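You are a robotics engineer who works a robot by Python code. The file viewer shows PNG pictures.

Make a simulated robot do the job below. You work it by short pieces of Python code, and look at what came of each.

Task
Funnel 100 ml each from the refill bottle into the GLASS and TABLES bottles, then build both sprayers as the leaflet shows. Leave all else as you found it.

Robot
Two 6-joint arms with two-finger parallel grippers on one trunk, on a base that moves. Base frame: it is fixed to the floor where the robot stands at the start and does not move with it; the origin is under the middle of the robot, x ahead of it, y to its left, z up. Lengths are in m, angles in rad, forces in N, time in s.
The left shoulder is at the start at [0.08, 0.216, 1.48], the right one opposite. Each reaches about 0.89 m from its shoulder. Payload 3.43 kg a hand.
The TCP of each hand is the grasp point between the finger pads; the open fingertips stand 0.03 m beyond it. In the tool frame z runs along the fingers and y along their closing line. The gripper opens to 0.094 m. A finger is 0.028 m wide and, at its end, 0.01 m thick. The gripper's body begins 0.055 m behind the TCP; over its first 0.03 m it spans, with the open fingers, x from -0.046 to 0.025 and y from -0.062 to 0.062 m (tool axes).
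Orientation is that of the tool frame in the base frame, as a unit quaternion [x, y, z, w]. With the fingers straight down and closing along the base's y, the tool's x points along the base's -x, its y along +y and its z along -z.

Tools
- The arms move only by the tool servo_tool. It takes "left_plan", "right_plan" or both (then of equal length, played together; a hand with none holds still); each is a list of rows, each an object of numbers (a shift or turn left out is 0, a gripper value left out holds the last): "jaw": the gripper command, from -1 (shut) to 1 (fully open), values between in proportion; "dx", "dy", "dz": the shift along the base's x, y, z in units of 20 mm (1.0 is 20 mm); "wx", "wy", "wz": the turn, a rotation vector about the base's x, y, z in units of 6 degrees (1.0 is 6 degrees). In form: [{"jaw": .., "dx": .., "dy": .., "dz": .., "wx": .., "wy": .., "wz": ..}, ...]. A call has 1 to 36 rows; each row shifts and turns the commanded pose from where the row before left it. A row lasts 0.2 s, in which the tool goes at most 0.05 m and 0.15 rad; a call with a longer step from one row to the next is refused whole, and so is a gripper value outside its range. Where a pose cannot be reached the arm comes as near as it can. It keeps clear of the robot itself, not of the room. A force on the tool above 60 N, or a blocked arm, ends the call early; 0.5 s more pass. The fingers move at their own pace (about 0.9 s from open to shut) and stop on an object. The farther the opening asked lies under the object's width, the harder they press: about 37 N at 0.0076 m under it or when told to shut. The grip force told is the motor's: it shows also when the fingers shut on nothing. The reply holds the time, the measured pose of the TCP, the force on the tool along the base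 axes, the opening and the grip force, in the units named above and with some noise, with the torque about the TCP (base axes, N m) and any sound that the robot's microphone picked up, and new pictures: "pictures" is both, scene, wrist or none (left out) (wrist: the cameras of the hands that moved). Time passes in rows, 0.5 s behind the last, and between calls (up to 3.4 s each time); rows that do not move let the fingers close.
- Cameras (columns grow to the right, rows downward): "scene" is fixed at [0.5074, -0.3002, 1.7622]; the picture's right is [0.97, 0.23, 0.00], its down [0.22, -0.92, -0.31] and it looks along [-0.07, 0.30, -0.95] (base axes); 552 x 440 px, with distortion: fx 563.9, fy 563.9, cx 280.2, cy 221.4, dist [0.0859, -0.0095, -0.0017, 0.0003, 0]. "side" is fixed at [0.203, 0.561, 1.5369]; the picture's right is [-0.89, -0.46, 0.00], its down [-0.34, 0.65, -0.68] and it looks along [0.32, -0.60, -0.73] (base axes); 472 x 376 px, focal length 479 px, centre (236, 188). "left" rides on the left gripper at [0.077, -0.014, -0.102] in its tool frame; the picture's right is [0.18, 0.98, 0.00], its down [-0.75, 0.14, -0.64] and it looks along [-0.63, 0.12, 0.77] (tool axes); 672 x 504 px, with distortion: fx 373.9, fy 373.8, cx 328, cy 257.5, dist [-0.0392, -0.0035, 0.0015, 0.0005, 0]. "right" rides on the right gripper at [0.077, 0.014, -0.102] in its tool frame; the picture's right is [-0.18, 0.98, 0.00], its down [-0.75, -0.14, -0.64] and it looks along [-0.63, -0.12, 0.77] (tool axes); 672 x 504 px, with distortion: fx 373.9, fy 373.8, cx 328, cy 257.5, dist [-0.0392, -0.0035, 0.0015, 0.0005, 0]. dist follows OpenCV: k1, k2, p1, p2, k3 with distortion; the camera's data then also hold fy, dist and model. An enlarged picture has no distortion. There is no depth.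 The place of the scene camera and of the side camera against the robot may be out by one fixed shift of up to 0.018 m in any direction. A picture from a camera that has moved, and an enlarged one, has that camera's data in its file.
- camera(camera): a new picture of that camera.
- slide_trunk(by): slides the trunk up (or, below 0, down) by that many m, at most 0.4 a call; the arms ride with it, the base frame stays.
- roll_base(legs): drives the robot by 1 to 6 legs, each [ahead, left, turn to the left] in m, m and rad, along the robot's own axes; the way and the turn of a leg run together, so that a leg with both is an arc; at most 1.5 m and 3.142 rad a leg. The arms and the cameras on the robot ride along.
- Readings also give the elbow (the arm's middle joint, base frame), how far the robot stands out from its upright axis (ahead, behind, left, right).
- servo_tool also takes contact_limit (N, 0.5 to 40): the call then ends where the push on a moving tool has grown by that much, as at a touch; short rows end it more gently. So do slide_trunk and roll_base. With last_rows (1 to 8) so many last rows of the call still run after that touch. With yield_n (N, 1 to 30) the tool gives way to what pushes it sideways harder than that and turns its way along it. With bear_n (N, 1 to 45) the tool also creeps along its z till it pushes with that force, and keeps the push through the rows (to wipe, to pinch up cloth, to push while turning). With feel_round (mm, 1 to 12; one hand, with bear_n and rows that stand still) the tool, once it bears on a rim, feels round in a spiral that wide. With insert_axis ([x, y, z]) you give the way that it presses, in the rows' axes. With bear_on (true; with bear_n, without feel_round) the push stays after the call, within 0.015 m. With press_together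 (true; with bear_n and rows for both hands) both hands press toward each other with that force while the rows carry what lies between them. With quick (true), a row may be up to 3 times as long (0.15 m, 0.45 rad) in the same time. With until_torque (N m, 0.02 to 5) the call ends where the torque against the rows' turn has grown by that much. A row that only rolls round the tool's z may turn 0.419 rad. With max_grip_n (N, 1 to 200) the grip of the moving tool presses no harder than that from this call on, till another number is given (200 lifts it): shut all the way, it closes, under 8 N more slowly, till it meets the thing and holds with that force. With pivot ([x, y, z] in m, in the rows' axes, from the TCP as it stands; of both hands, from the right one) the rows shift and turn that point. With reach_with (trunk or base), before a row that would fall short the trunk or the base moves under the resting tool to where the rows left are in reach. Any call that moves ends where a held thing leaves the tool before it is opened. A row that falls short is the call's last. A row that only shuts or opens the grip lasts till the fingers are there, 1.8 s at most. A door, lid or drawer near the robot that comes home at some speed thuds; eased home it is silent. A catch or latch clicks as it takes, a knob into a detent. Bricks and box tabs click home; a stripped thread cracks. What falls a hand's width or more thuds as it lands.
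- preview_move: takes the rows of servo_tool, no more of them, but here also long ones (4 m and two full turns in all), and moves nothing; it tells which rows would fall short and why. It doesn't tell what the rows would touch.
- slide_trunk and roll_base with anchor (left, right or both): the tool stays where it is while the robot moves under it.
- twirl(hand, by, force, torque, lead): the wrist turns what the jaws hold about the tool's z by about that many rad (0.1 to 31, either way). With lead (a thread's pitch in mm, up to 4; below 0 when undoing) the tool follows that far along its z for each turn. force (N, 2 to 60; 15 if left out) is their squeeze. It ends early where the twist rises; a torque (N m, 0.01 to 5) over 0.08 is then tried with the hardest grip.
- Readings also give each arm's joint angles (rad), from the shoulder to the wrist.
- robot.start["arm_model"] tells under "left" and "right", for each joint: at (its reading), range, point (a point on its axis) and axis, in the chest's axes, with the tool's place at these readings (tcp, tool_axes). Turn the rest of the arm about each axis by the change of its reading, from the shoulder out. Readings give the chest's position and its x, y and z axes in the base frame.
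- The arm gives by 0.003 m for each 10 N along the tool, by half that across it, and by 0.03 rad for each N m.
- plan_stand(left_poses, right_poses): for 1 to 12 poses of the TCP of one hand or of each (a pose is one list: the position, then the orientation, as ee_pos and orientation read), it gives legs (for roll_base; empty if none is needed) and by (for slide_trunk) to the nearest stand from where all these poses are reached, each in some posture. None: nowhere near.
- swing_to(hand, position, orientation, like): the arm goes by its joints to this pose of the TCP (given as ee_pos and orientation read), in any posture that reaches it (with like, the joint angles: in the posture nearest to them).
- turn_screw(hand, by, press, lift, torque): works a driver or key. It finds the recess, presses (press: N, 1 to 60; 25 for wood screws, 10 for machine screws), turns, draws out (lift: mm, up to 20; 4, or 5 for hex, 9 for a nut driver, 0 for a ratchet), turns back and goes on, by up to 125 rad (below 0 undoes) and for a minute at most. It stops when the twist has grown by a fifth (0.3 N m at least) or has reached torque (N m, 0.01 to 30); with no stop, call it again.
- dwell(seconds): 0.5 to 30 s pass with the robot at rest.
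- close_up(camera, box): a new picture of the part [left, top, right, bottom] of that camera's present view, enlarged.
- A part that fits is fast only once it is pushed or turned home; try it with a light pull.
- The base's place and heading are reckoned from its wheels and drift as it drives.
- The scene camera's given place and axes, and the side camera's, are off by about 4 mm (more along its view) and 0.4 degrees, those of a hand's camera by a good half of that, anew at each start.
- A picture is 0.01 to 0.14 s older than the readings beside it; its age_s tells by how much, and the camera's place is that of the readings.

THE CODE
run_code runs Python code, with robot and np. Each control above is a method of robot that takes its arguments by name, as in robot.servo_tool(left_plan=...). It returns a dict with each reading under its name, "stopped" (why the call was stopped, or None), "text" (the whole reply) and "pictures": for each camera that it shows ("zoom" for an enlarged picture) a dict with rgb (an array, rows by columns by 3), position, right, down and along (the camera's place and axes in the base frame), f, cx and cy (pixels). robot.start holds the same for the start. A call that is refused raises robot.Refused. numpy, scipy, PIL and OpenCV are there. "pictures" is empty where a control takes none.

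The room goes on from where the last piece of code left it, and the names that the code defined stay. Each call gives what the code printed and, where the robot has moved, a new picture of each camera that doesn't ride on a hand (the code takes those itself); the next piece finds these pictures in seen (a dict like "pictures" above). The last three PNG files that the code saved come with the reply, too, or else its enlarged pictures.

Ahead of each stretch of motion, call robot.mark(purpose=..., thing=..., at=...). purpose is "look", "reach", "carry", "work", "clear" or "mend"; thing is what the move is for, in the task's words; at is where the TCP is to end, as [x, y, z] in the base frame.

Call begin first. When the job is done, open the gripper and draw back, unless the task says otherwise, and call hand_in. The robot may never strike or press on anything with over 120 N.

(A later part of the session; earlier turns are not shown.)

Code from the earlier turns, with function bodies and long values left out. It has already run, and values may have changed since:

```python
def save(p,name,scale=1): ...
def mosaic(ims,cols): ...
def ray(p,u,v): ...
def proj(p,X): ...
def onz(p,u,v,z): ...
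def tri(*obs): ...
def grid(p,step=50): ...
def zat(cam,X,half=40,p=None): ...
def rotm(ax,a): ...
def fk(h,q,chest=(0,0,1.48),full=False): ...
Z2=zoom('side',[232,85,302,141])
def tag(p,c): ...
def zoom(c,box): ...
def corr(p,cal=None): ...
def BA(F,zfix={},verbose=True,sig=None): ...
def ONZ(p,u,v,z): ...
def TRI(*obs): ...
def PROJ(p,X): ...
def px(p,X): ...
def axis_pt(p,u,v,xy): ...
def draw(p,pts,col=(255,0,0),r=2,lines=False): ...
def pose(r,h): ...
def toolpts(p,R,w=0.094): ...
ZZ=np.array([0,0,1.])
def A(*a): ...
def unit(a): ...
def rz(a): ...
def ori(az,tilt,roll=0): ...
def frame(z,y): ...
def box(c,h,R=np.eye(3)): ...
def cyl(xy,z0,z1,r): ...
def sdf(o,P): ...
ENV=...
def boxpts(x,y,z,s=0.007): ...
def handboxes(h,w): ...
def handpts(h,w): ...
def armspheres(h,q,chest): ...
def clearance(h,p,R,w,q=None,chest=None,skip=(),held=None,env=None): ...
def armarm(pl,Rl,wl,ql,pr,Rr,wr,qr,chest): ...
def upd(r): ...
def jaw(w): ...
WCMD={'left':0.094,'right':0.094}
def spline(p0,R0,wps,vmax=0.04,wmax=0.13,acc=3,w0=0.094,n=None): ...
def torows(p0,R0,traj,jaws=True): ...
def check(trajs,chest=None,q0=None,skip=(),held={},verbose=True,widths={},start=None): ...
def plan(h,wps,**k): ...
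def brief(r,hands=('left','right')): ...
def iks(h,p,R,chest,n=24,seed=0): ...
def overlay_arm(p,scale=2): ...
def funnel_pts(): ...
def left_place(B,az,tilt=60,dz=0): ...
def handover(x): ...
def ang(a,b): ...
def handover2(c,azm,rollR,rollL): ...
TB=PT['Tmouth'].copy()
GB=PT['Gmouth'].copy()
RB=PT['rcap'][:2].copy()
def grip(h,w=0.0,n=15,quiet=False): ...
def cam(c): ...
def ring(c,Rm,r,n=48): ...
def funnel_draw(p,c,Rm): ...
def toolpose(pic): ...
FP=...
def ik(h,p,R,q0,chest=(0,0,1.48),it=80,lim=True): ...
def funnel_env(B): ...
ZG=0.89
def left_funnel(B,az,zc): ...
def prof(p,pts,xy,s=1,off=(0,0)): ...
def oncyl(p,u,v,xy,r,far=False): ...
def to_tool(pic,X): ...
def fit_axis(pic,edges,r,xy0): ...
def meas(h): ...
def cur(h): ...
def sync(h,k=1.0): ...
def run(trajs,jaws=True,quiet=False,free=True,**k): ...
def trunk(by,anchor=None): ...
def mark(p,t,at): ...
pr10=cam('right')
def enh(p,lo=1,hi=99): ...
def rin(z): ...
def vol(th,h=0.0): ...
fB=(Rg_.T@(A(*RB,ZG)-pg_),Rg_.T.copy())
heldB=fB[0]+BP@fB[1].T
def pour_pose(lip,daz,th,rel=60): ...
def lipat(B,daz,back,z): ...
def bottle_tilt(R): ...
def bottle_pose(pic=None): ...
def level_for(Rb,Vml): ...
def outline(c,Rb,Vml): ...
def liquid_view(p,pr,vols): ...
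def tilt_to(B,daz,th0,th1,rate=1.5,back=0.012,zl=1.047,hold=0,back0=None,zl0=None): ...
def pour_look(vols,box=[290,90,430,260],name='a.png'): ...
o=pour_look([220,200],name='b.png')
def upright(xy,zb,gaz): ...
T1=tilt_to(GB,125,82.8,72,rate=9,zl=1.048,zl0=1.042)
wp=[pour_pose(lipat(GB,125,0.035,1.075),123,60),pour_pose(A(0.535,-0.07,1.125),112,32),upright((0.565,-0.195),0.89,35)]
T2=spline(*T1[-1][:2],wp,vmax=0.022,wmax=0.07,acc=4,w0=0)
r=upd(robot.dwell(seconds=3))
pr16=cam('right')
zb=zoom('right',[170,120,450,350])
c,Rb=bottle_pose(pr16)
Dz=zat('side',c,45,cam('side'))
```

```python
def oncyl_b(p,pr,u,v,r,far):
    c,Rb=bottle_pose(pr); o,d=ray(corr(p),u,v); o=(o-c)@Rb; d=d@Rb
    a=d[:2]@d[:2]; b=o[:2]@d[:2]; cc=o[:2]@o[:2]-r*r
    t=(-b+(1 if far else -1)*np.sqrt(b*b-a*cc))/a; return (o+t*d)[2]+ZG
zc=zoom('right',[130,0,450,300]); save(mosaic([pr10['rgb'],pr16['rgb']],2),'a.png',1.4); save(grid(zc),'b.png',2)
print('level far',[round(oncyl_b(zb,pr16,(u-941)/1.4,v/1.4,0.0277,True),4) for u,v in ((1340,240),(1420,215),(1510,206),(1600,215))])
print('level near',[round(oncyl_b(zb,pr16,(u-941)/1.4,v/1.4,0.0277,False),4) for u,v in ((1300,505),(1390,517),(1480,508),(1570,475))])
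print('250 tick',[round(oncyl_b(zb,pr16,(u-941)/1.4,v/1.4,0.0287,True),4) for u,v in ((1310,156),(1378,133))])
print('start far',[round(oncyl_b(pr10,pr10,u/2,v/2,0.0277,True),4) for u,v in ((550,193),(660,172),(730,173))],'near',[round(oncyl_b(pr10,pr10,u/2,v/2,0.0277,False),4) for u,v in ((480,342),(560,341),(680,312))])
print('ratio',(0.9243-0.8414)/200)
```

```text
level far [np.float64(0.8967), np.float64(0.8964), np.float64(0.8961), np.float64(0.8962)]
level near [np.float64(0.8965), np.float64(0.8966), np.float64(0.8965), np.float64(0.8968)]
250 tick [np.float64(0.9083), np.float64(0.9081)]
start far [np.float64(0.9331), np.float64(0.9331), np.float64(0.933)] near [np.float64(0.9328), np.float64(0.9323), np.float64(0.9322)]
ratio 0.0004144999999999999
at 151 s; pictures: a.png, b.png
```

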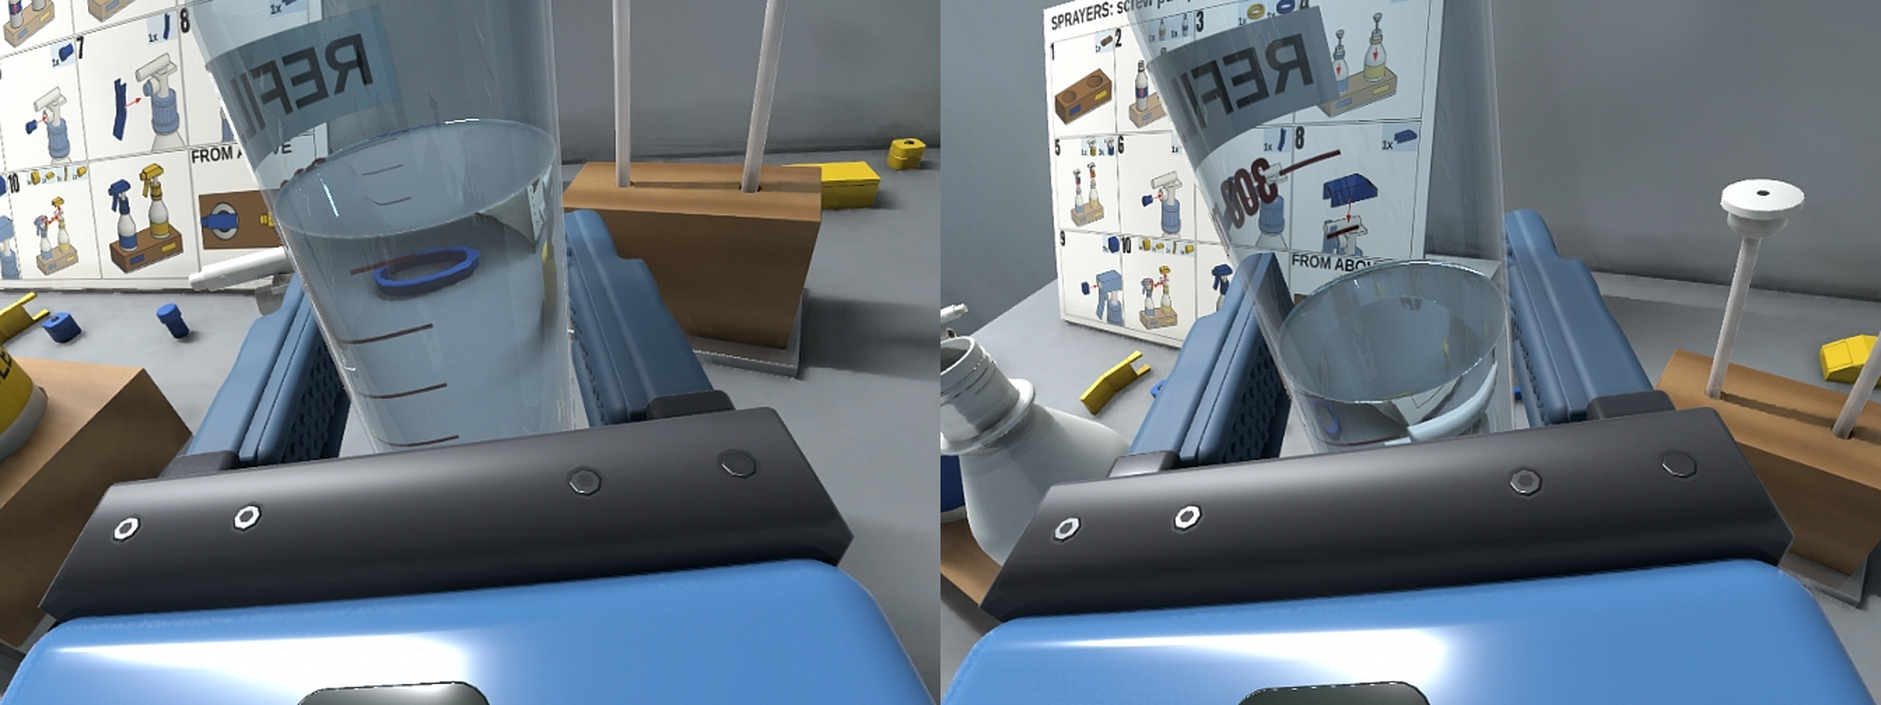

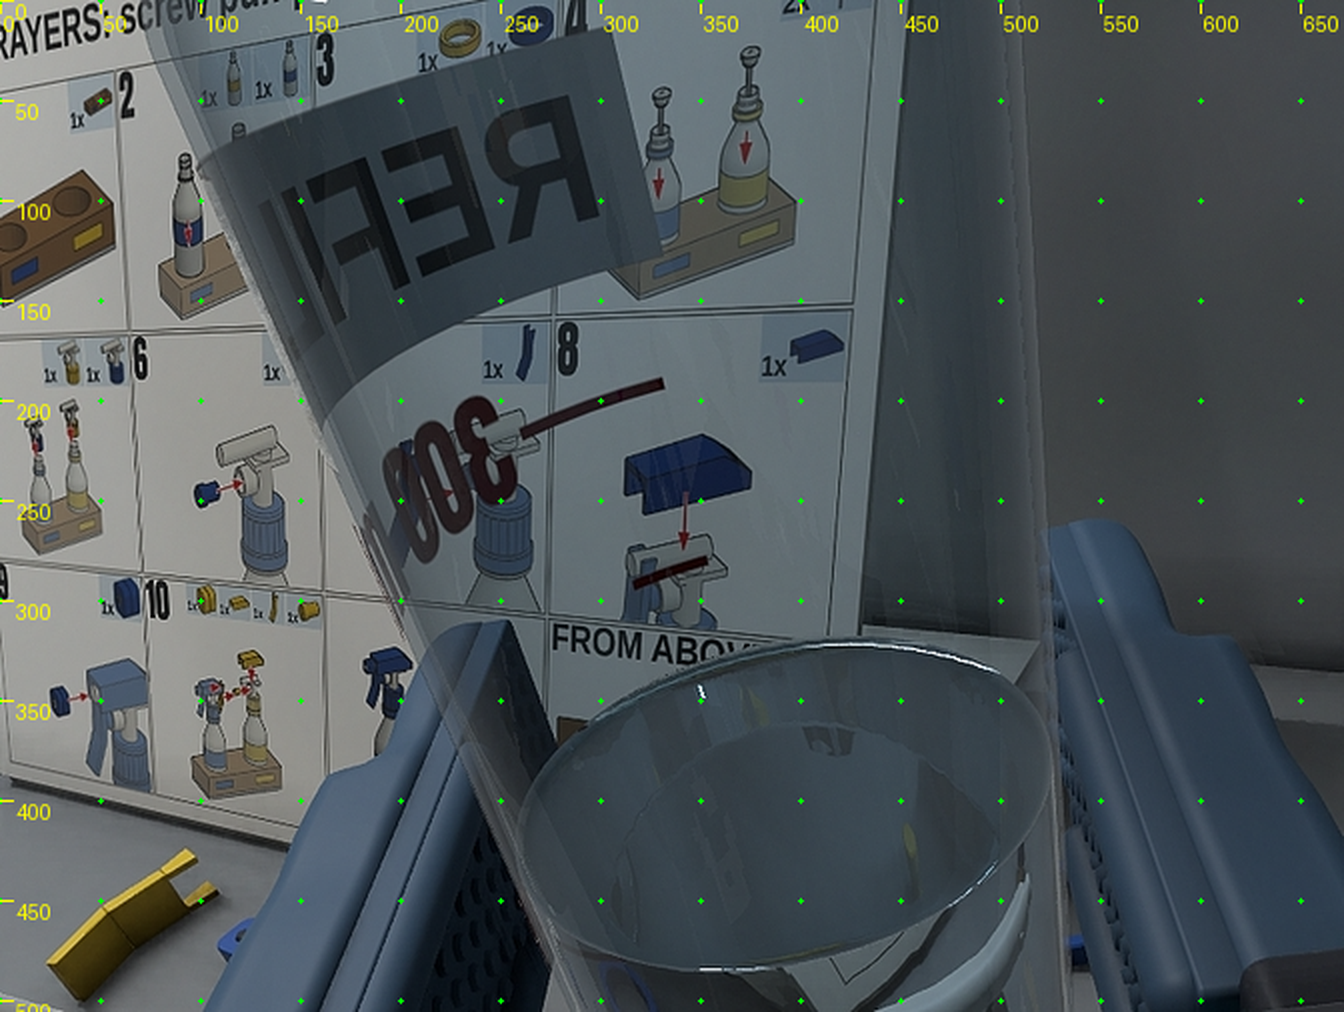

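```python
print('300',[round(oncyl_b(zc,pr16,u/2,v/2,0.0287,True),4) for u,v in ((522,434),(590,406),(662,384))],'250',[round(oncyl_b(zc,pr16,u/2,v/2,0.0287,True),4) for u,v in ((635,585),(706,562))])
sd=cam('side'); c,Rb=bottle_pose(pr16); Dz2=zat('side',c-ZZ*0.01,39.5,sd)
save(mosaic([grid(enh(Dz2)),grid(enh(Z2))],2),'a.png',2)
```

```text
300 [np.float64(0.9281), np.float64(0.9281), np.float64(0.928)] 250 [np.float64(0.9081), np.float64(0.9079)]
at 151 s; pictures: a.png
```

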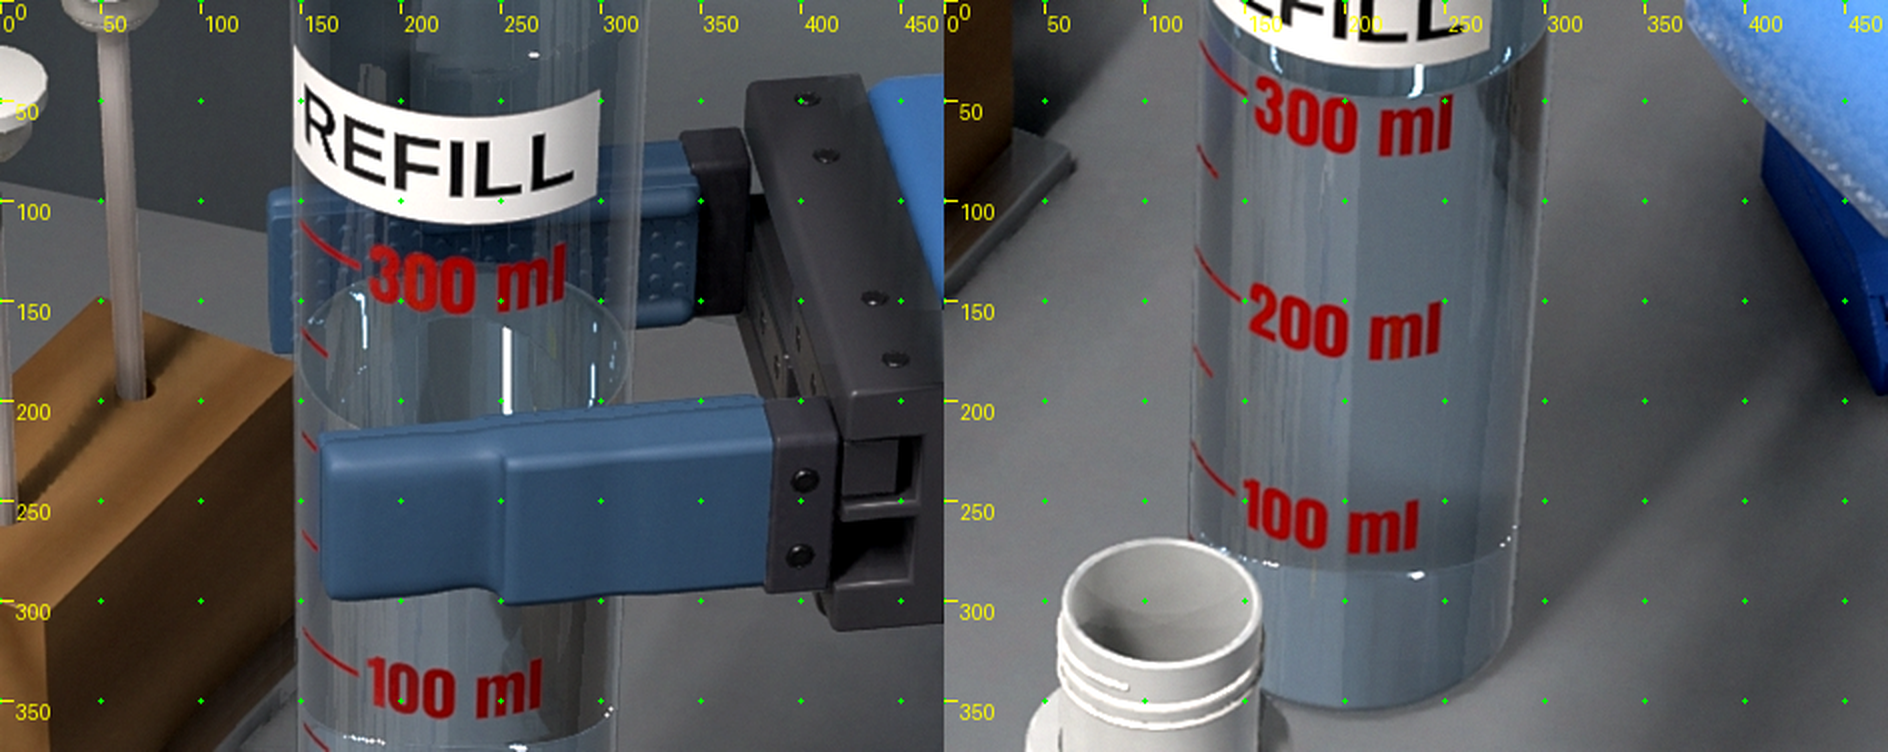

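```python
print([round(oncyl_b(Dz2,pr16,u/2,v/2,0.0287,False),4) for u,v in ((452,313),(435,718),(452,255),(435,664),(358,267),(357,673))])
print([round(oncyl(Z2,(u-944)/2,v/2,RB,0.0287)[2],4) for u,v in ((1335,154),(1327,358),(1306,548),(1335,98),(1327,306),(1306,498),(1247,92),(1243,299),(1236,493),(1400,97))])
```

```text
[np.float64(0.9185), np.float64(0.8366), np.float64(0.9294), np.float64(0.8481), np.float64(0.9232), np.float64(0.8417)]
[np.float64(0.9183), np.float64(0.8775), np.float64(0.8366), np.float64(0.9291), np.float64(0.888), np.float64(0.8473), np.float64(0.9242), np.float64(0.8832), np.float64(0.8421), np.float64(0.9299)]
at 151 s; pictures: none, as the robot has not moved
```

```python
REF232=o
wp=[pour_pose(A(0.535,-0.07,1.125),112,32),pour_pose(lipat(GB,125,0.035,1.075),123,60),pour_pose(lipat(GB,125,0.013,1.047),125,75)]
T1=plan('right',wp,vmax=0.022,wmax=0.07,acc=5)
T2=tilt_to(GB,125,75,80,rate=4,zl=1.042,zl0=1.047,back0=0.013)+tilt_to(GB,125,80,83.3,rate=1.2,zl=1.042)
q,st=check({'right':T1+T2},held={'right':heldB},widths={'right':0.062})
mark('work','refill bottle',T2[-1][0])
r=run({'right':T1}); r=run({'right':T2},free=False)
r=upd(robot.dwell(seconds=7)); print(r['time'],r['right_mean force'])
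o=pour_look([205,194],name='b.png')
save(mosaic([liquid_view(REF232[3],REF232[0],[205,194])['rgb'],liquid_view(o[3],o[0],[205,194])['rgb']],2),'a.png',1.45)
```

```text
rows 46 {'right': {'err': 0.0, 'dq': 0.06, 'marg': 0.39, 'err_i': 45, 'dq_i': 15, 'j': (3, 43)}} armarm (0.1333, 'leftfinger', 'rightcam', 45)
  near: [('r', 'fun', 0.0071, 'held', 31), ('r', 'fun2', 0.0211, 'held', 31), ('r', 'Tneck', 0.0267, 'finger', 17), ('r', 'ypump', 0.0378, 'held', 0), ('r', 'Tfl', 0.0462, 'finger', 17), ('r', 'Tsh', 0.0581, 'finger', 17), ('r', 'Tbody', 0.0746, 'held', 15)]
  q: {'right': array([-0.28,  0.11,  0.  ,  2.17,  0.36, -1.28,  1.39])}
t=155.9 stopped=None chest=1.324
 right p=[0.5463, -0.0092, 1.0352] q=[-0.24  0.1   0.    2.13  0.47 -1.26  1.46] w=0.0618 g=36.3 F=[-0.3, 0.1, -2.4] T=[0.03, 0.02, -0.02]
 right joints allow a turn about the tool's z of: [1.571, -4.363]
  off(mm,deg) right [-0.7  1.2  0.2] [0.21 0.21 0.  ]
t=160.2 stopped=None chest=1.324
 right p=[0.5472, -0.0115, 1.0459] q=[-0.28  0.11  0.    2.18  0.36 -1.28  1.4 ] w=0.0618 g=36.8 F=[-0.1, -0.5, -3.4] T=[0.01, 0.0, 0.02]
 right joints allow a turn about the tool's z of: [1.571, -4.363]
  off(mm,deg) right [ 0.4 -1.5 -0.2] [ 0.05 -0.04  0.03]
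167.3 [0.04, -0.08, -2.38]
tilt 83.05034044338987 83.28495014567267
at 168 s; pictures: scene, side, b.png, a.png
```

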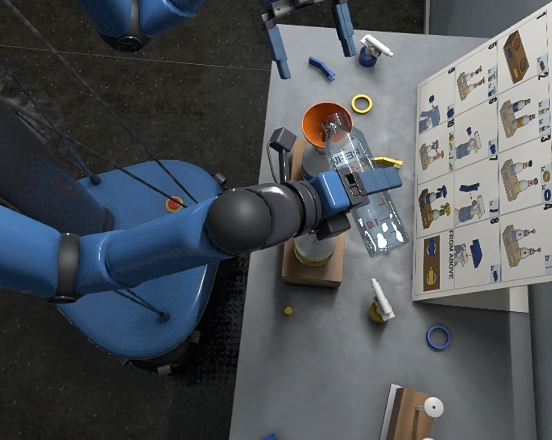

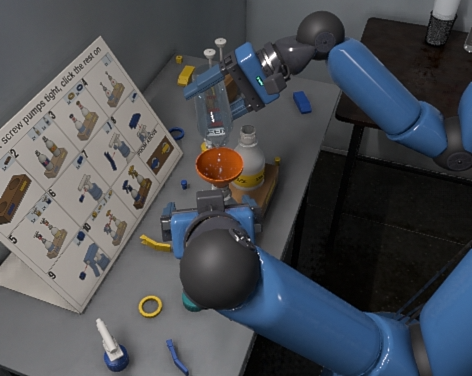

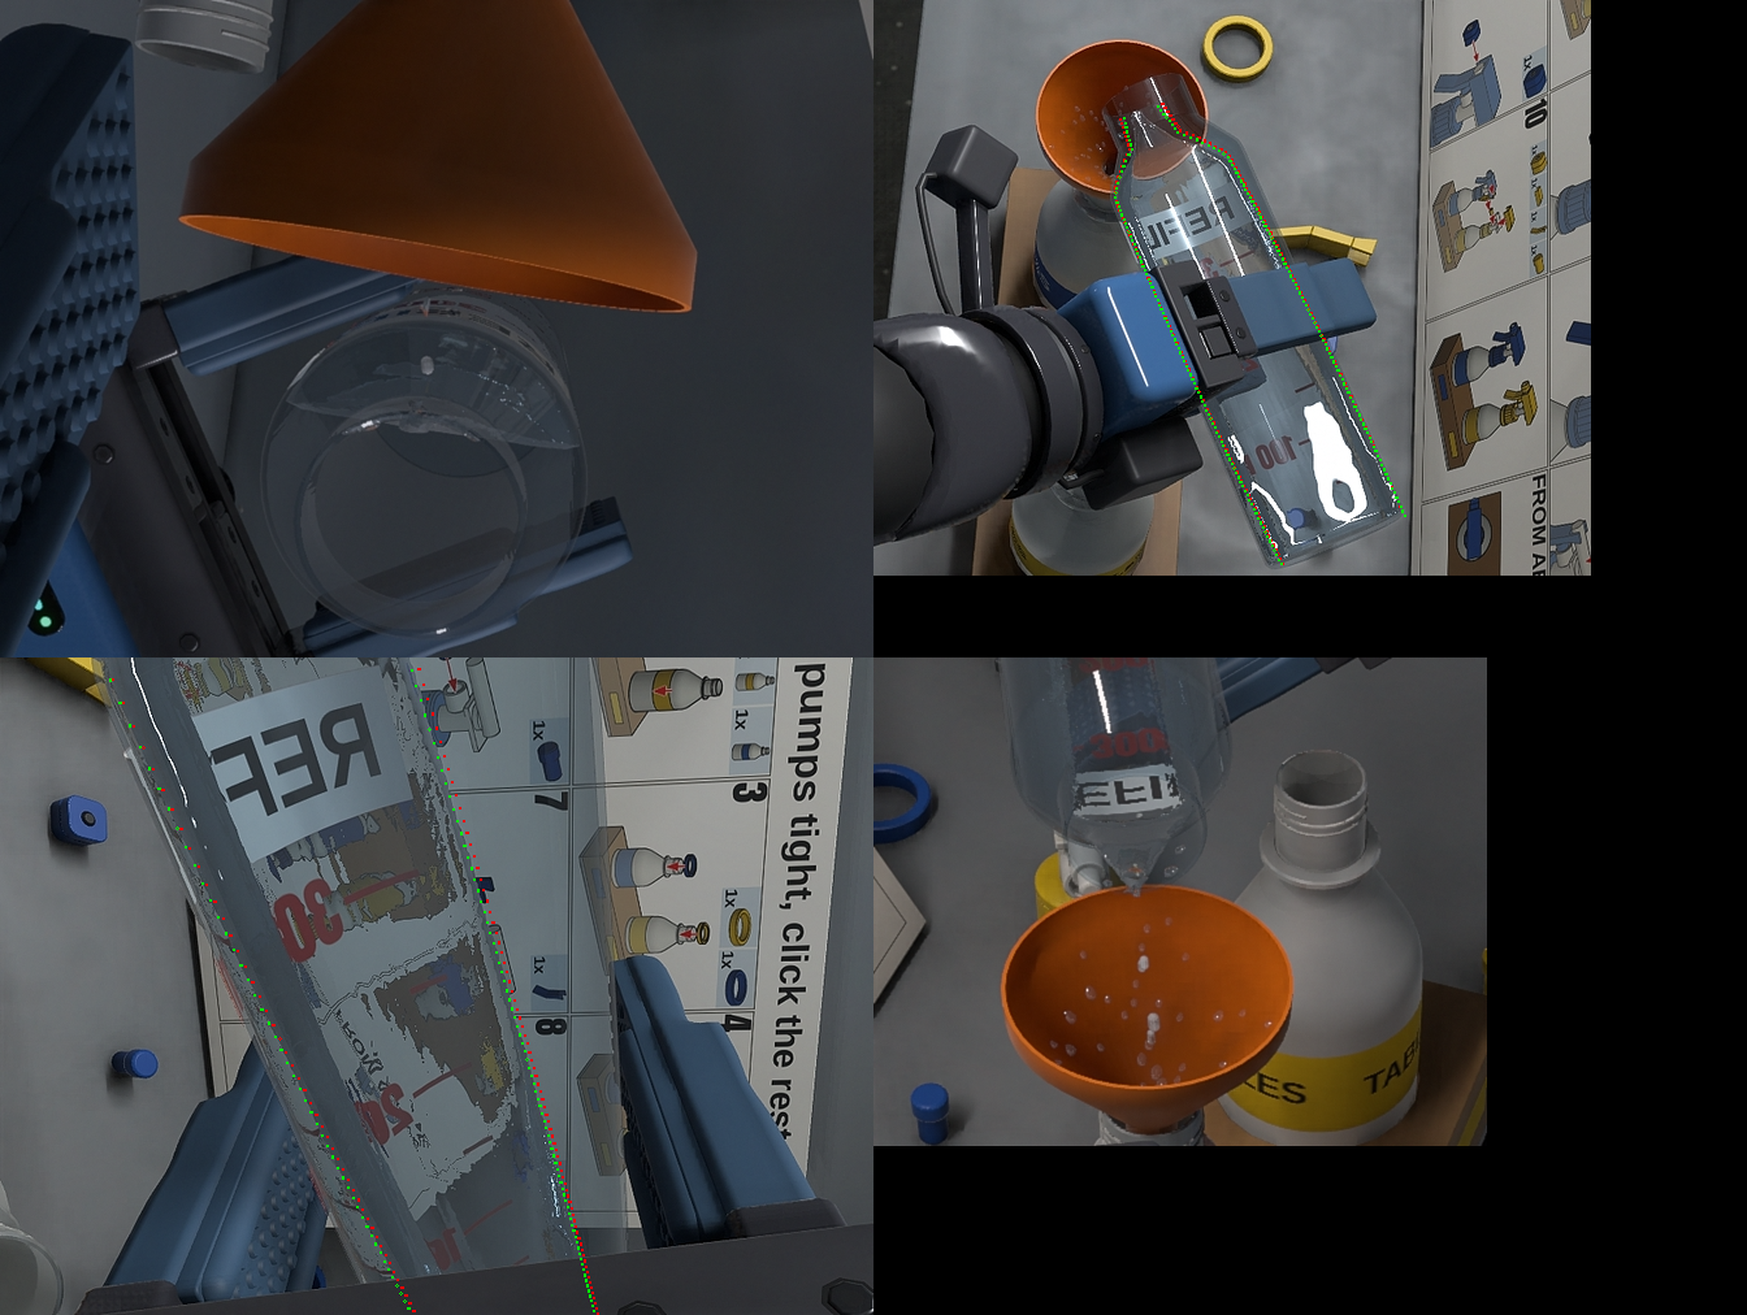

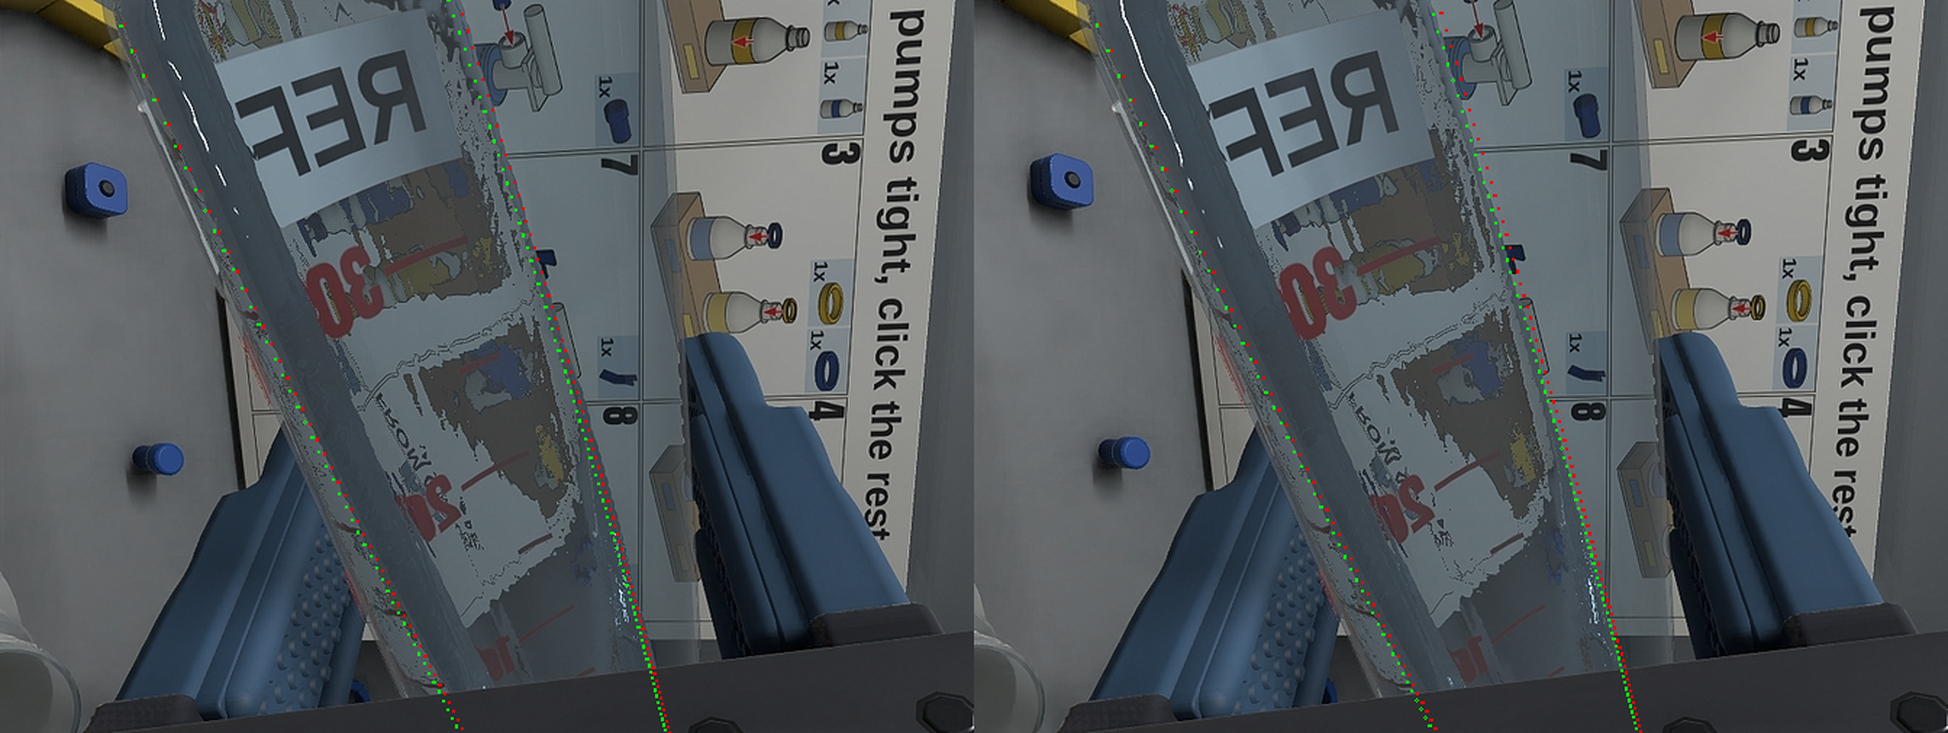

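```python
r=upd(robot.dwell(seconds=2.5))
T1=tilt_to(GB,125,83.3,72,rate=9,zl=1.048,zl0=1.042)
wp=[pour_pose(lipat(GB,125,0.035,1.075),123,60),pour_pose(A(0.535,-0.07,1.125),112,32),upright((0.565,-0.195),0.89,35)]
T2=spline(*T1[-1][:2],wp,vmax=0.022,wmax=0.07,acc=4,w0=0)
mark('carry','refill bottle',T2[-1][0])
r=run({'right':T1+T2})
r=upd(robot.dwell(seconds=2)); print(r['right_mean force'])
pr17=cam('right'); zb=zoom('right',[170,120,450,350]); print(bottle_tilt(toolpose(pr17)[1]))
pl17=cam('left'); Lz=zoom('left',[190,60,370,230]); Sz=zoom('scene',[285,90,375,200])
c=A(GB[0],GB[1],1.015)
save(mosaic([grid(liquid_view(zb,pr17,[232,221,210])),grid(zb),funnel_draw(Lz,c,np.eye(3))['rgb'],funnel_draw(Sz,c,np.eye(3))['rgb']],2),'a.png',1.4)
```

```text
t=176.7 stopped=None chest=1.324
 right p=[0.5667, -0.1939, 0.9787] q=[ 0.3  -0.06  0.    1.81  1.43 -0.92  1.79] w=0.0618 g=36.9 F=[-0.2, 0.3, -2.4] T=[0.0, 0.01, 0.0]
 right joints allow a turn about the tool's z of: [1.222, -4.712]
  off(mm,deg) right [ 1.4  0.9 -0.2] [-0.28 -0.06  0.24]
[0.01, -0.09, -2.28]
0.47983688041068995
at 179 s; pictures: scene, side, a.png
```

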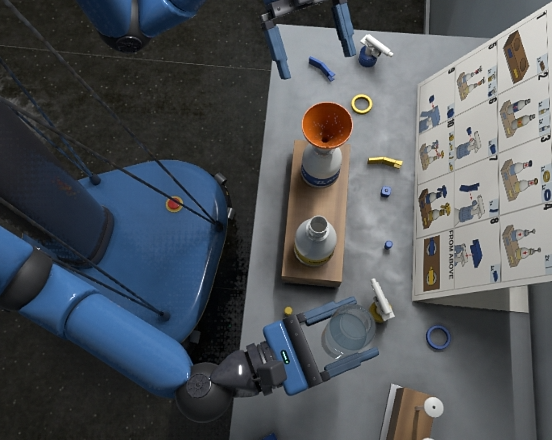

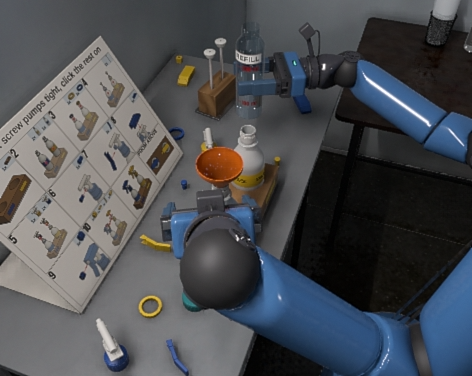

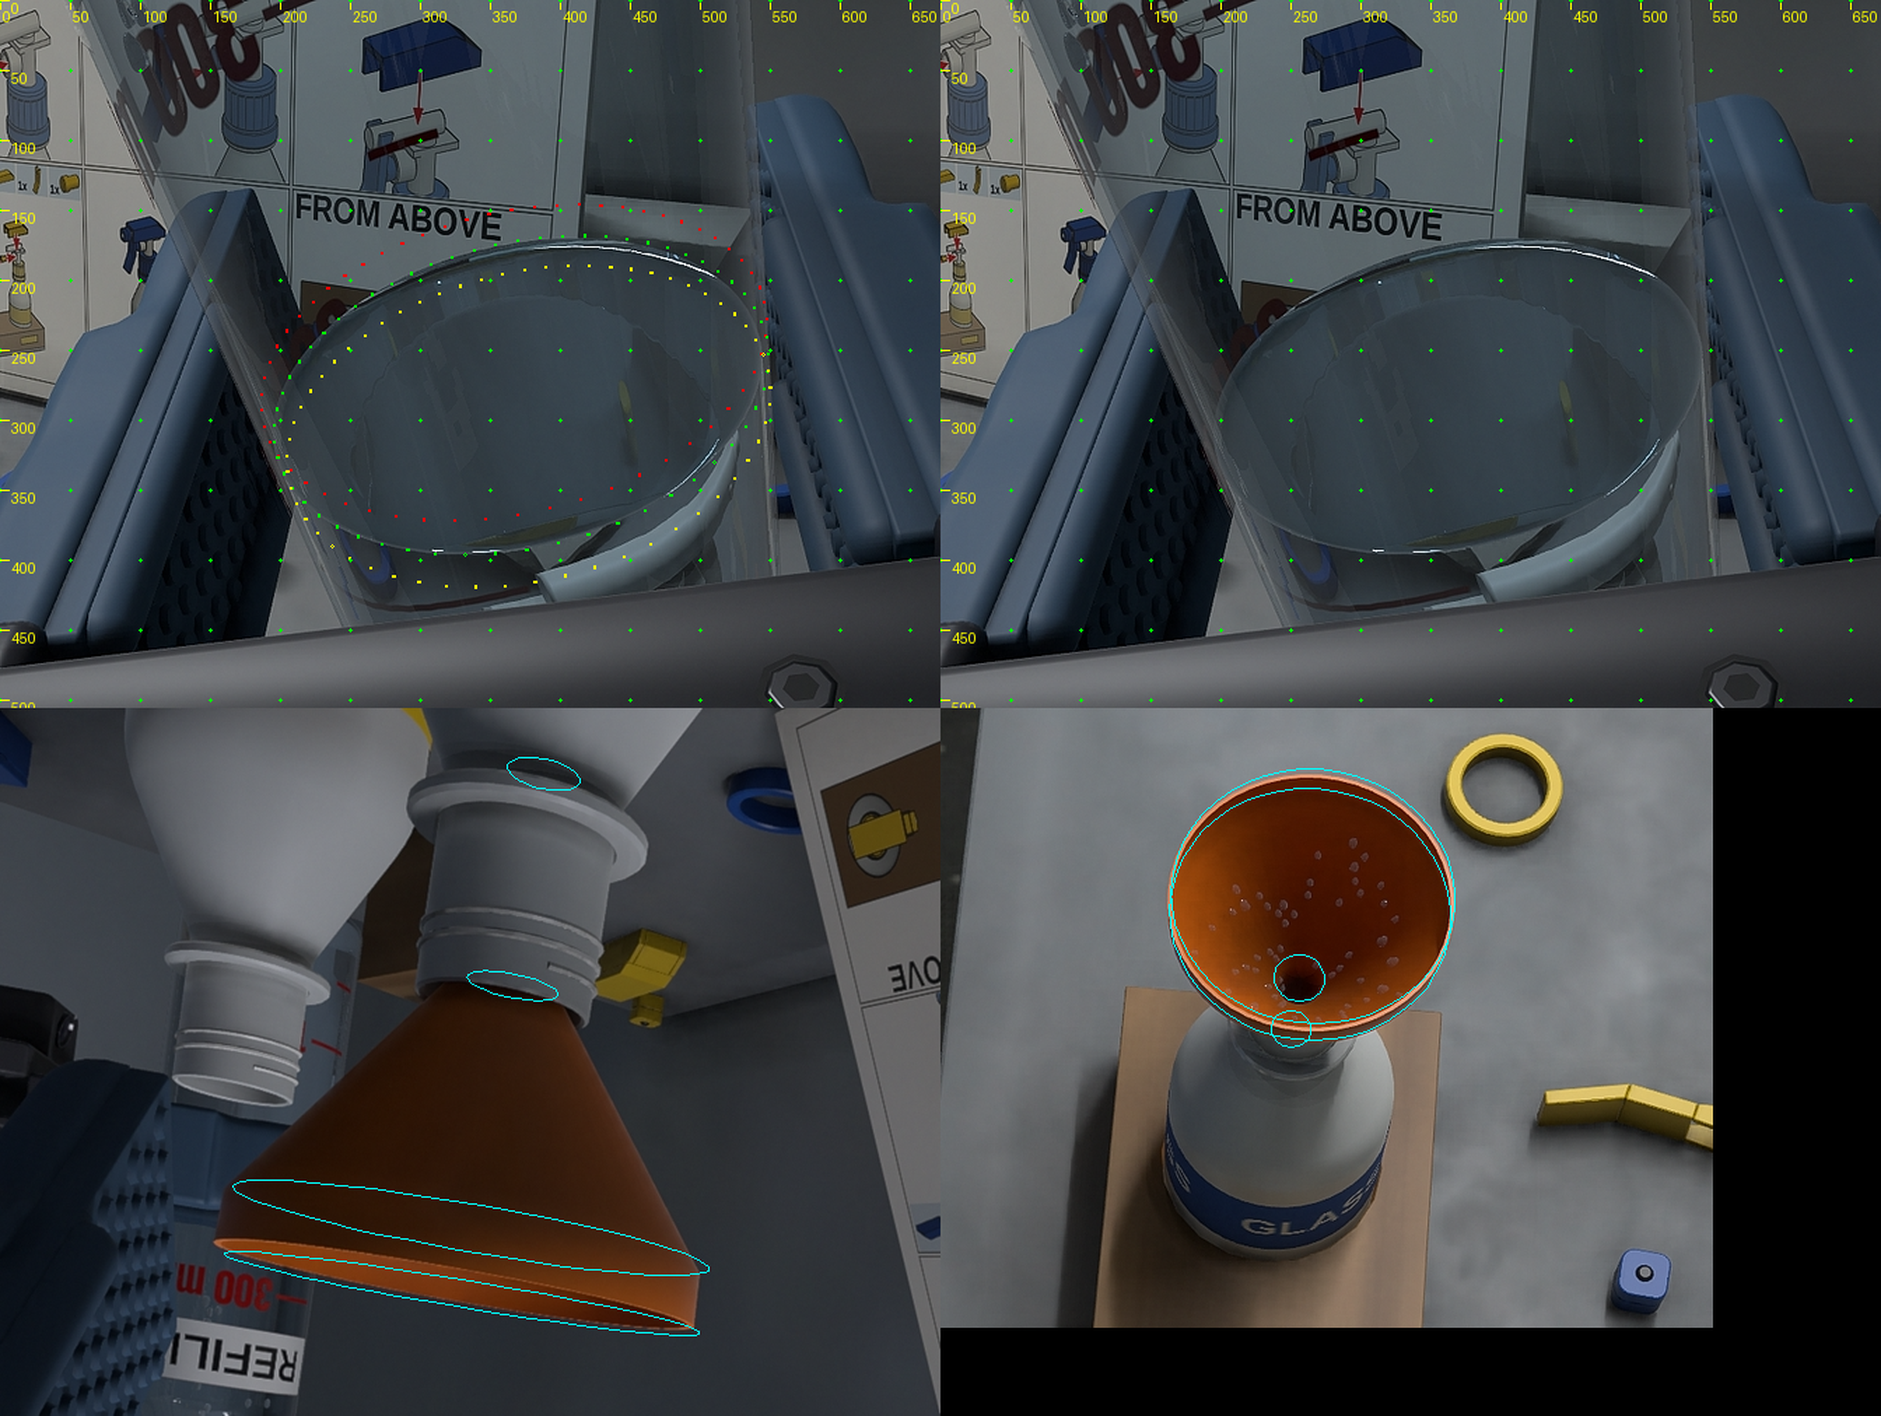

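```python
pGf,RGf=left_funnel(A(GB[0]-0.0005,GB[1]-0.0003),-52,1.014)
WCMD['left']=0.094
tl=plan('left',[(pGf-RGf[:,2]*0.045,RGf),(pGf,RGf)],vmax=0.025)
q,st=check({'left':tl})
mark('reach','funnel',pGf)
r=run({'left':tl})
r=grip('left',0,12)
FL0=cur('left'); pl18=cam('left')
for k in('fun','fun2'): ENV.pop(k,None)
pl_,Rl_=cur('left')
fL=(Rl_.T@(A(GB[0]-0.0005,GB[1]-0.0003,1.014)-meas('left')[0]),Rl_.T.copy()); print(fL[0]); fL[0][1]=0
heldL=fL[0]+FP@fL[1].T
pTf,RTf=left_funnel(TB,-45,1.014)
tl=plan('left',[(pl_+ZZ*0.046,Rl_),((pl_+pTf)/2+ZZ*0.058,left_funnel(TB,-48,1)[1]),(pTf+ZZ*0.046,RTf),(pTf+ZZ*0.004,RTf)],vmax=0.025)
q,st=check({'left':tl},held={'left':heldL},widths={'left':0.072})
print([clearance('left',p,R,0.072,held=heldL,env={k:ENV[k] for k in('Gneck','Tneck')})[0][0] for p,R,w in tl])
p,R=toolpose(pl18); save(funnel_draw(pl18,p+R@fL[0],R@fL[1]),'a.png',1.3)
```

```text
rows 7 {'left': {'err': 0.0, 'dq': 0.1, 'marg': 0.15, 'err_i': 6, 'dq_i': 3, 'j': (5, 0)}} armarm (0.2147, 'rightfinger', 'leftfinger', 6)
  near: [('l', 'fun', 0.0072, 'finger', 4), ('l', 'fun2', 0.015, 'finger', 4), ('l', 'Gneck', 0.0377, 'finger', 6), ('l', 'Gfl', 0.0508, 'finger', 6)]
  q: {'left': array([ 0.08, -0.09,  0.  ,  2.3 ,  0.82, -1.47, -0.74])}
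t=180.6 stopped=None chest=1.324
 left p=[0.4684, 0.0963, 1.0223] q=[ 0.08 -0.09  0.    2.31  0.82 -1.48 -0.74] w=0.0941 g=0.1 F=[-0.1, 0.5, 0.0] T=[0.0, 0.01, 0.0]
 left joints allow a turn about the tool's z of: [2.269, -3.665]
  off(mm,deg) left [-1.7 -0.8  2.9] [ 0.   -0.07  0.15]
t=183.3 stopped=None chest=1.324
 left p=[0.4683, 0.0963, 1.0222] q=[ 0.08 -0.09  0.    2.31  0.82 -1.48 -0.73] w=0.0700 g=10.2 F=[-0.9, -0.4, 0.8] mean=[-0.04, 0.03, -0.04] T=[-0.02, 0.01, 0.04]
 left joints allow a turn about the tool's z of: [2.269, -3.665]
[0.0027 0.0019 0.0119]
rows 12 {'left': {'err': 0.0, 'dq': 0.09, 'marg': 0.16, 'err_i': 11, 'dq_i': 3, 'j': (3, 4)}} armarm (0.0848, 'leftfinger', 'rightbody', 11)
  near: [('l', 'Gneck', -0.0098, 'held', 0), ('l', 'Tneck', -0.0085, 'held', 9), ('l', 'Tfl', -0.008, 'held', 11), ('l', 'Gfl', -0.0061, 'held', 0), ('l', 'Tsh', 0.008, 'held', 11), ('l', 'Gsh', 0.0099, 'held', 0), ('l', 'Tbody', 0.025, 'held', 11)]
  q: {'left': array([-0.44,  0.  ,  0.  ,  2.22,  0.32, -1.21, -0.3 ])}
[-0.0098, -0.0098, 0.0084, 0.0166, 0.0329, 0.054, 0.0356, 0.0187, 0.0126, -0.0085, -0.0085, -0.0085]
at 183 s; pictures: scene, side, a.png
```

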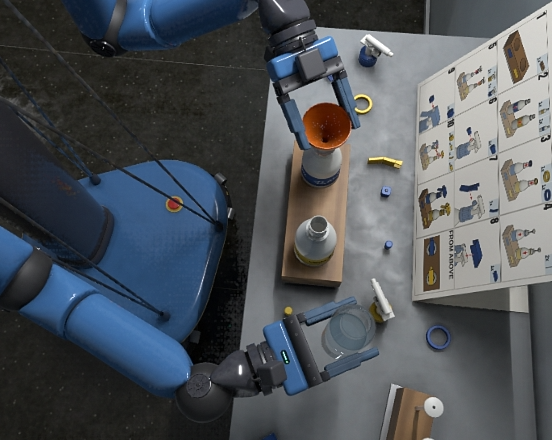

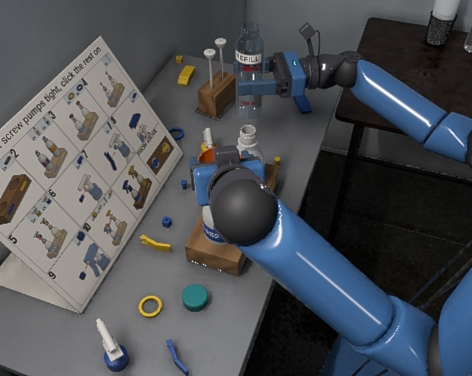

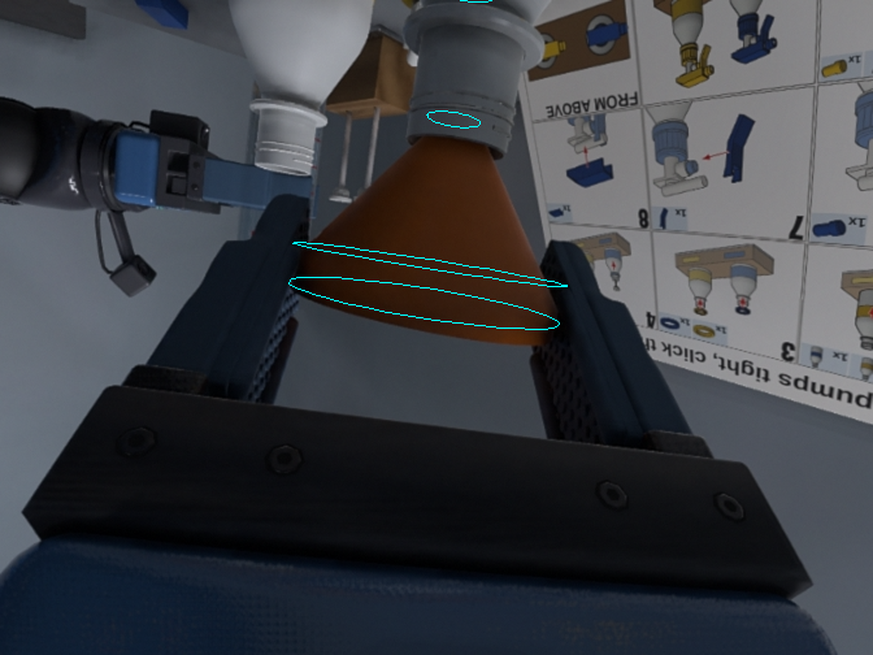

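```python
mark('carry','funnel',pTf)
tl=plan('left',[(pl_+ZZ*0.046,Rl_),((pl_+pTf)/2+ZZ*0.058,left_funnel(TB,-48,1)[1]),(pTf+ZZ*0.046,RTf)],vmax=0.025)
r=run({'left':tl},jaws=False)
pl19=cam('left'); p,R=toolpose(pl19); Lz=zoom('left',[200,0,480,280]); Sz=zoom('scene',[285,165,365,255]); Dz=zoom('side',[205,60,305,150]); cam('right'); Rz=zoom('right',[0,0,200,330])
fd=lambda x: draw(funnel_draw(x,p+R@fL[0],R@fL[1]),ring(TB,np.eye(3),0.0133),lines=True)
save(mosaic([grid(fd(x)) for x in (Lz,Sz,Dz,Rz)],2),'a.png',1.4)
```

```text
t=185.8 stopped=None chest=1.324
 left p=[0.4892, -0.0445, 1.0676] q=[-0.44  0.08  0.    2.3   0.31 -1.35 -0.25] w=0.0699 g=10.5 F=[0.4, 0.1, -0.4] T=[-0.02, -0.03, -0.02]
 left joints allow a turn about the tool's z of: [2.618, -3.142]
  off(mm,deg) left [-0.  -1.5 -0.6] [ 0.05  0.24 -0.06]
at 186 s; pictures: scene, side, a.png
```

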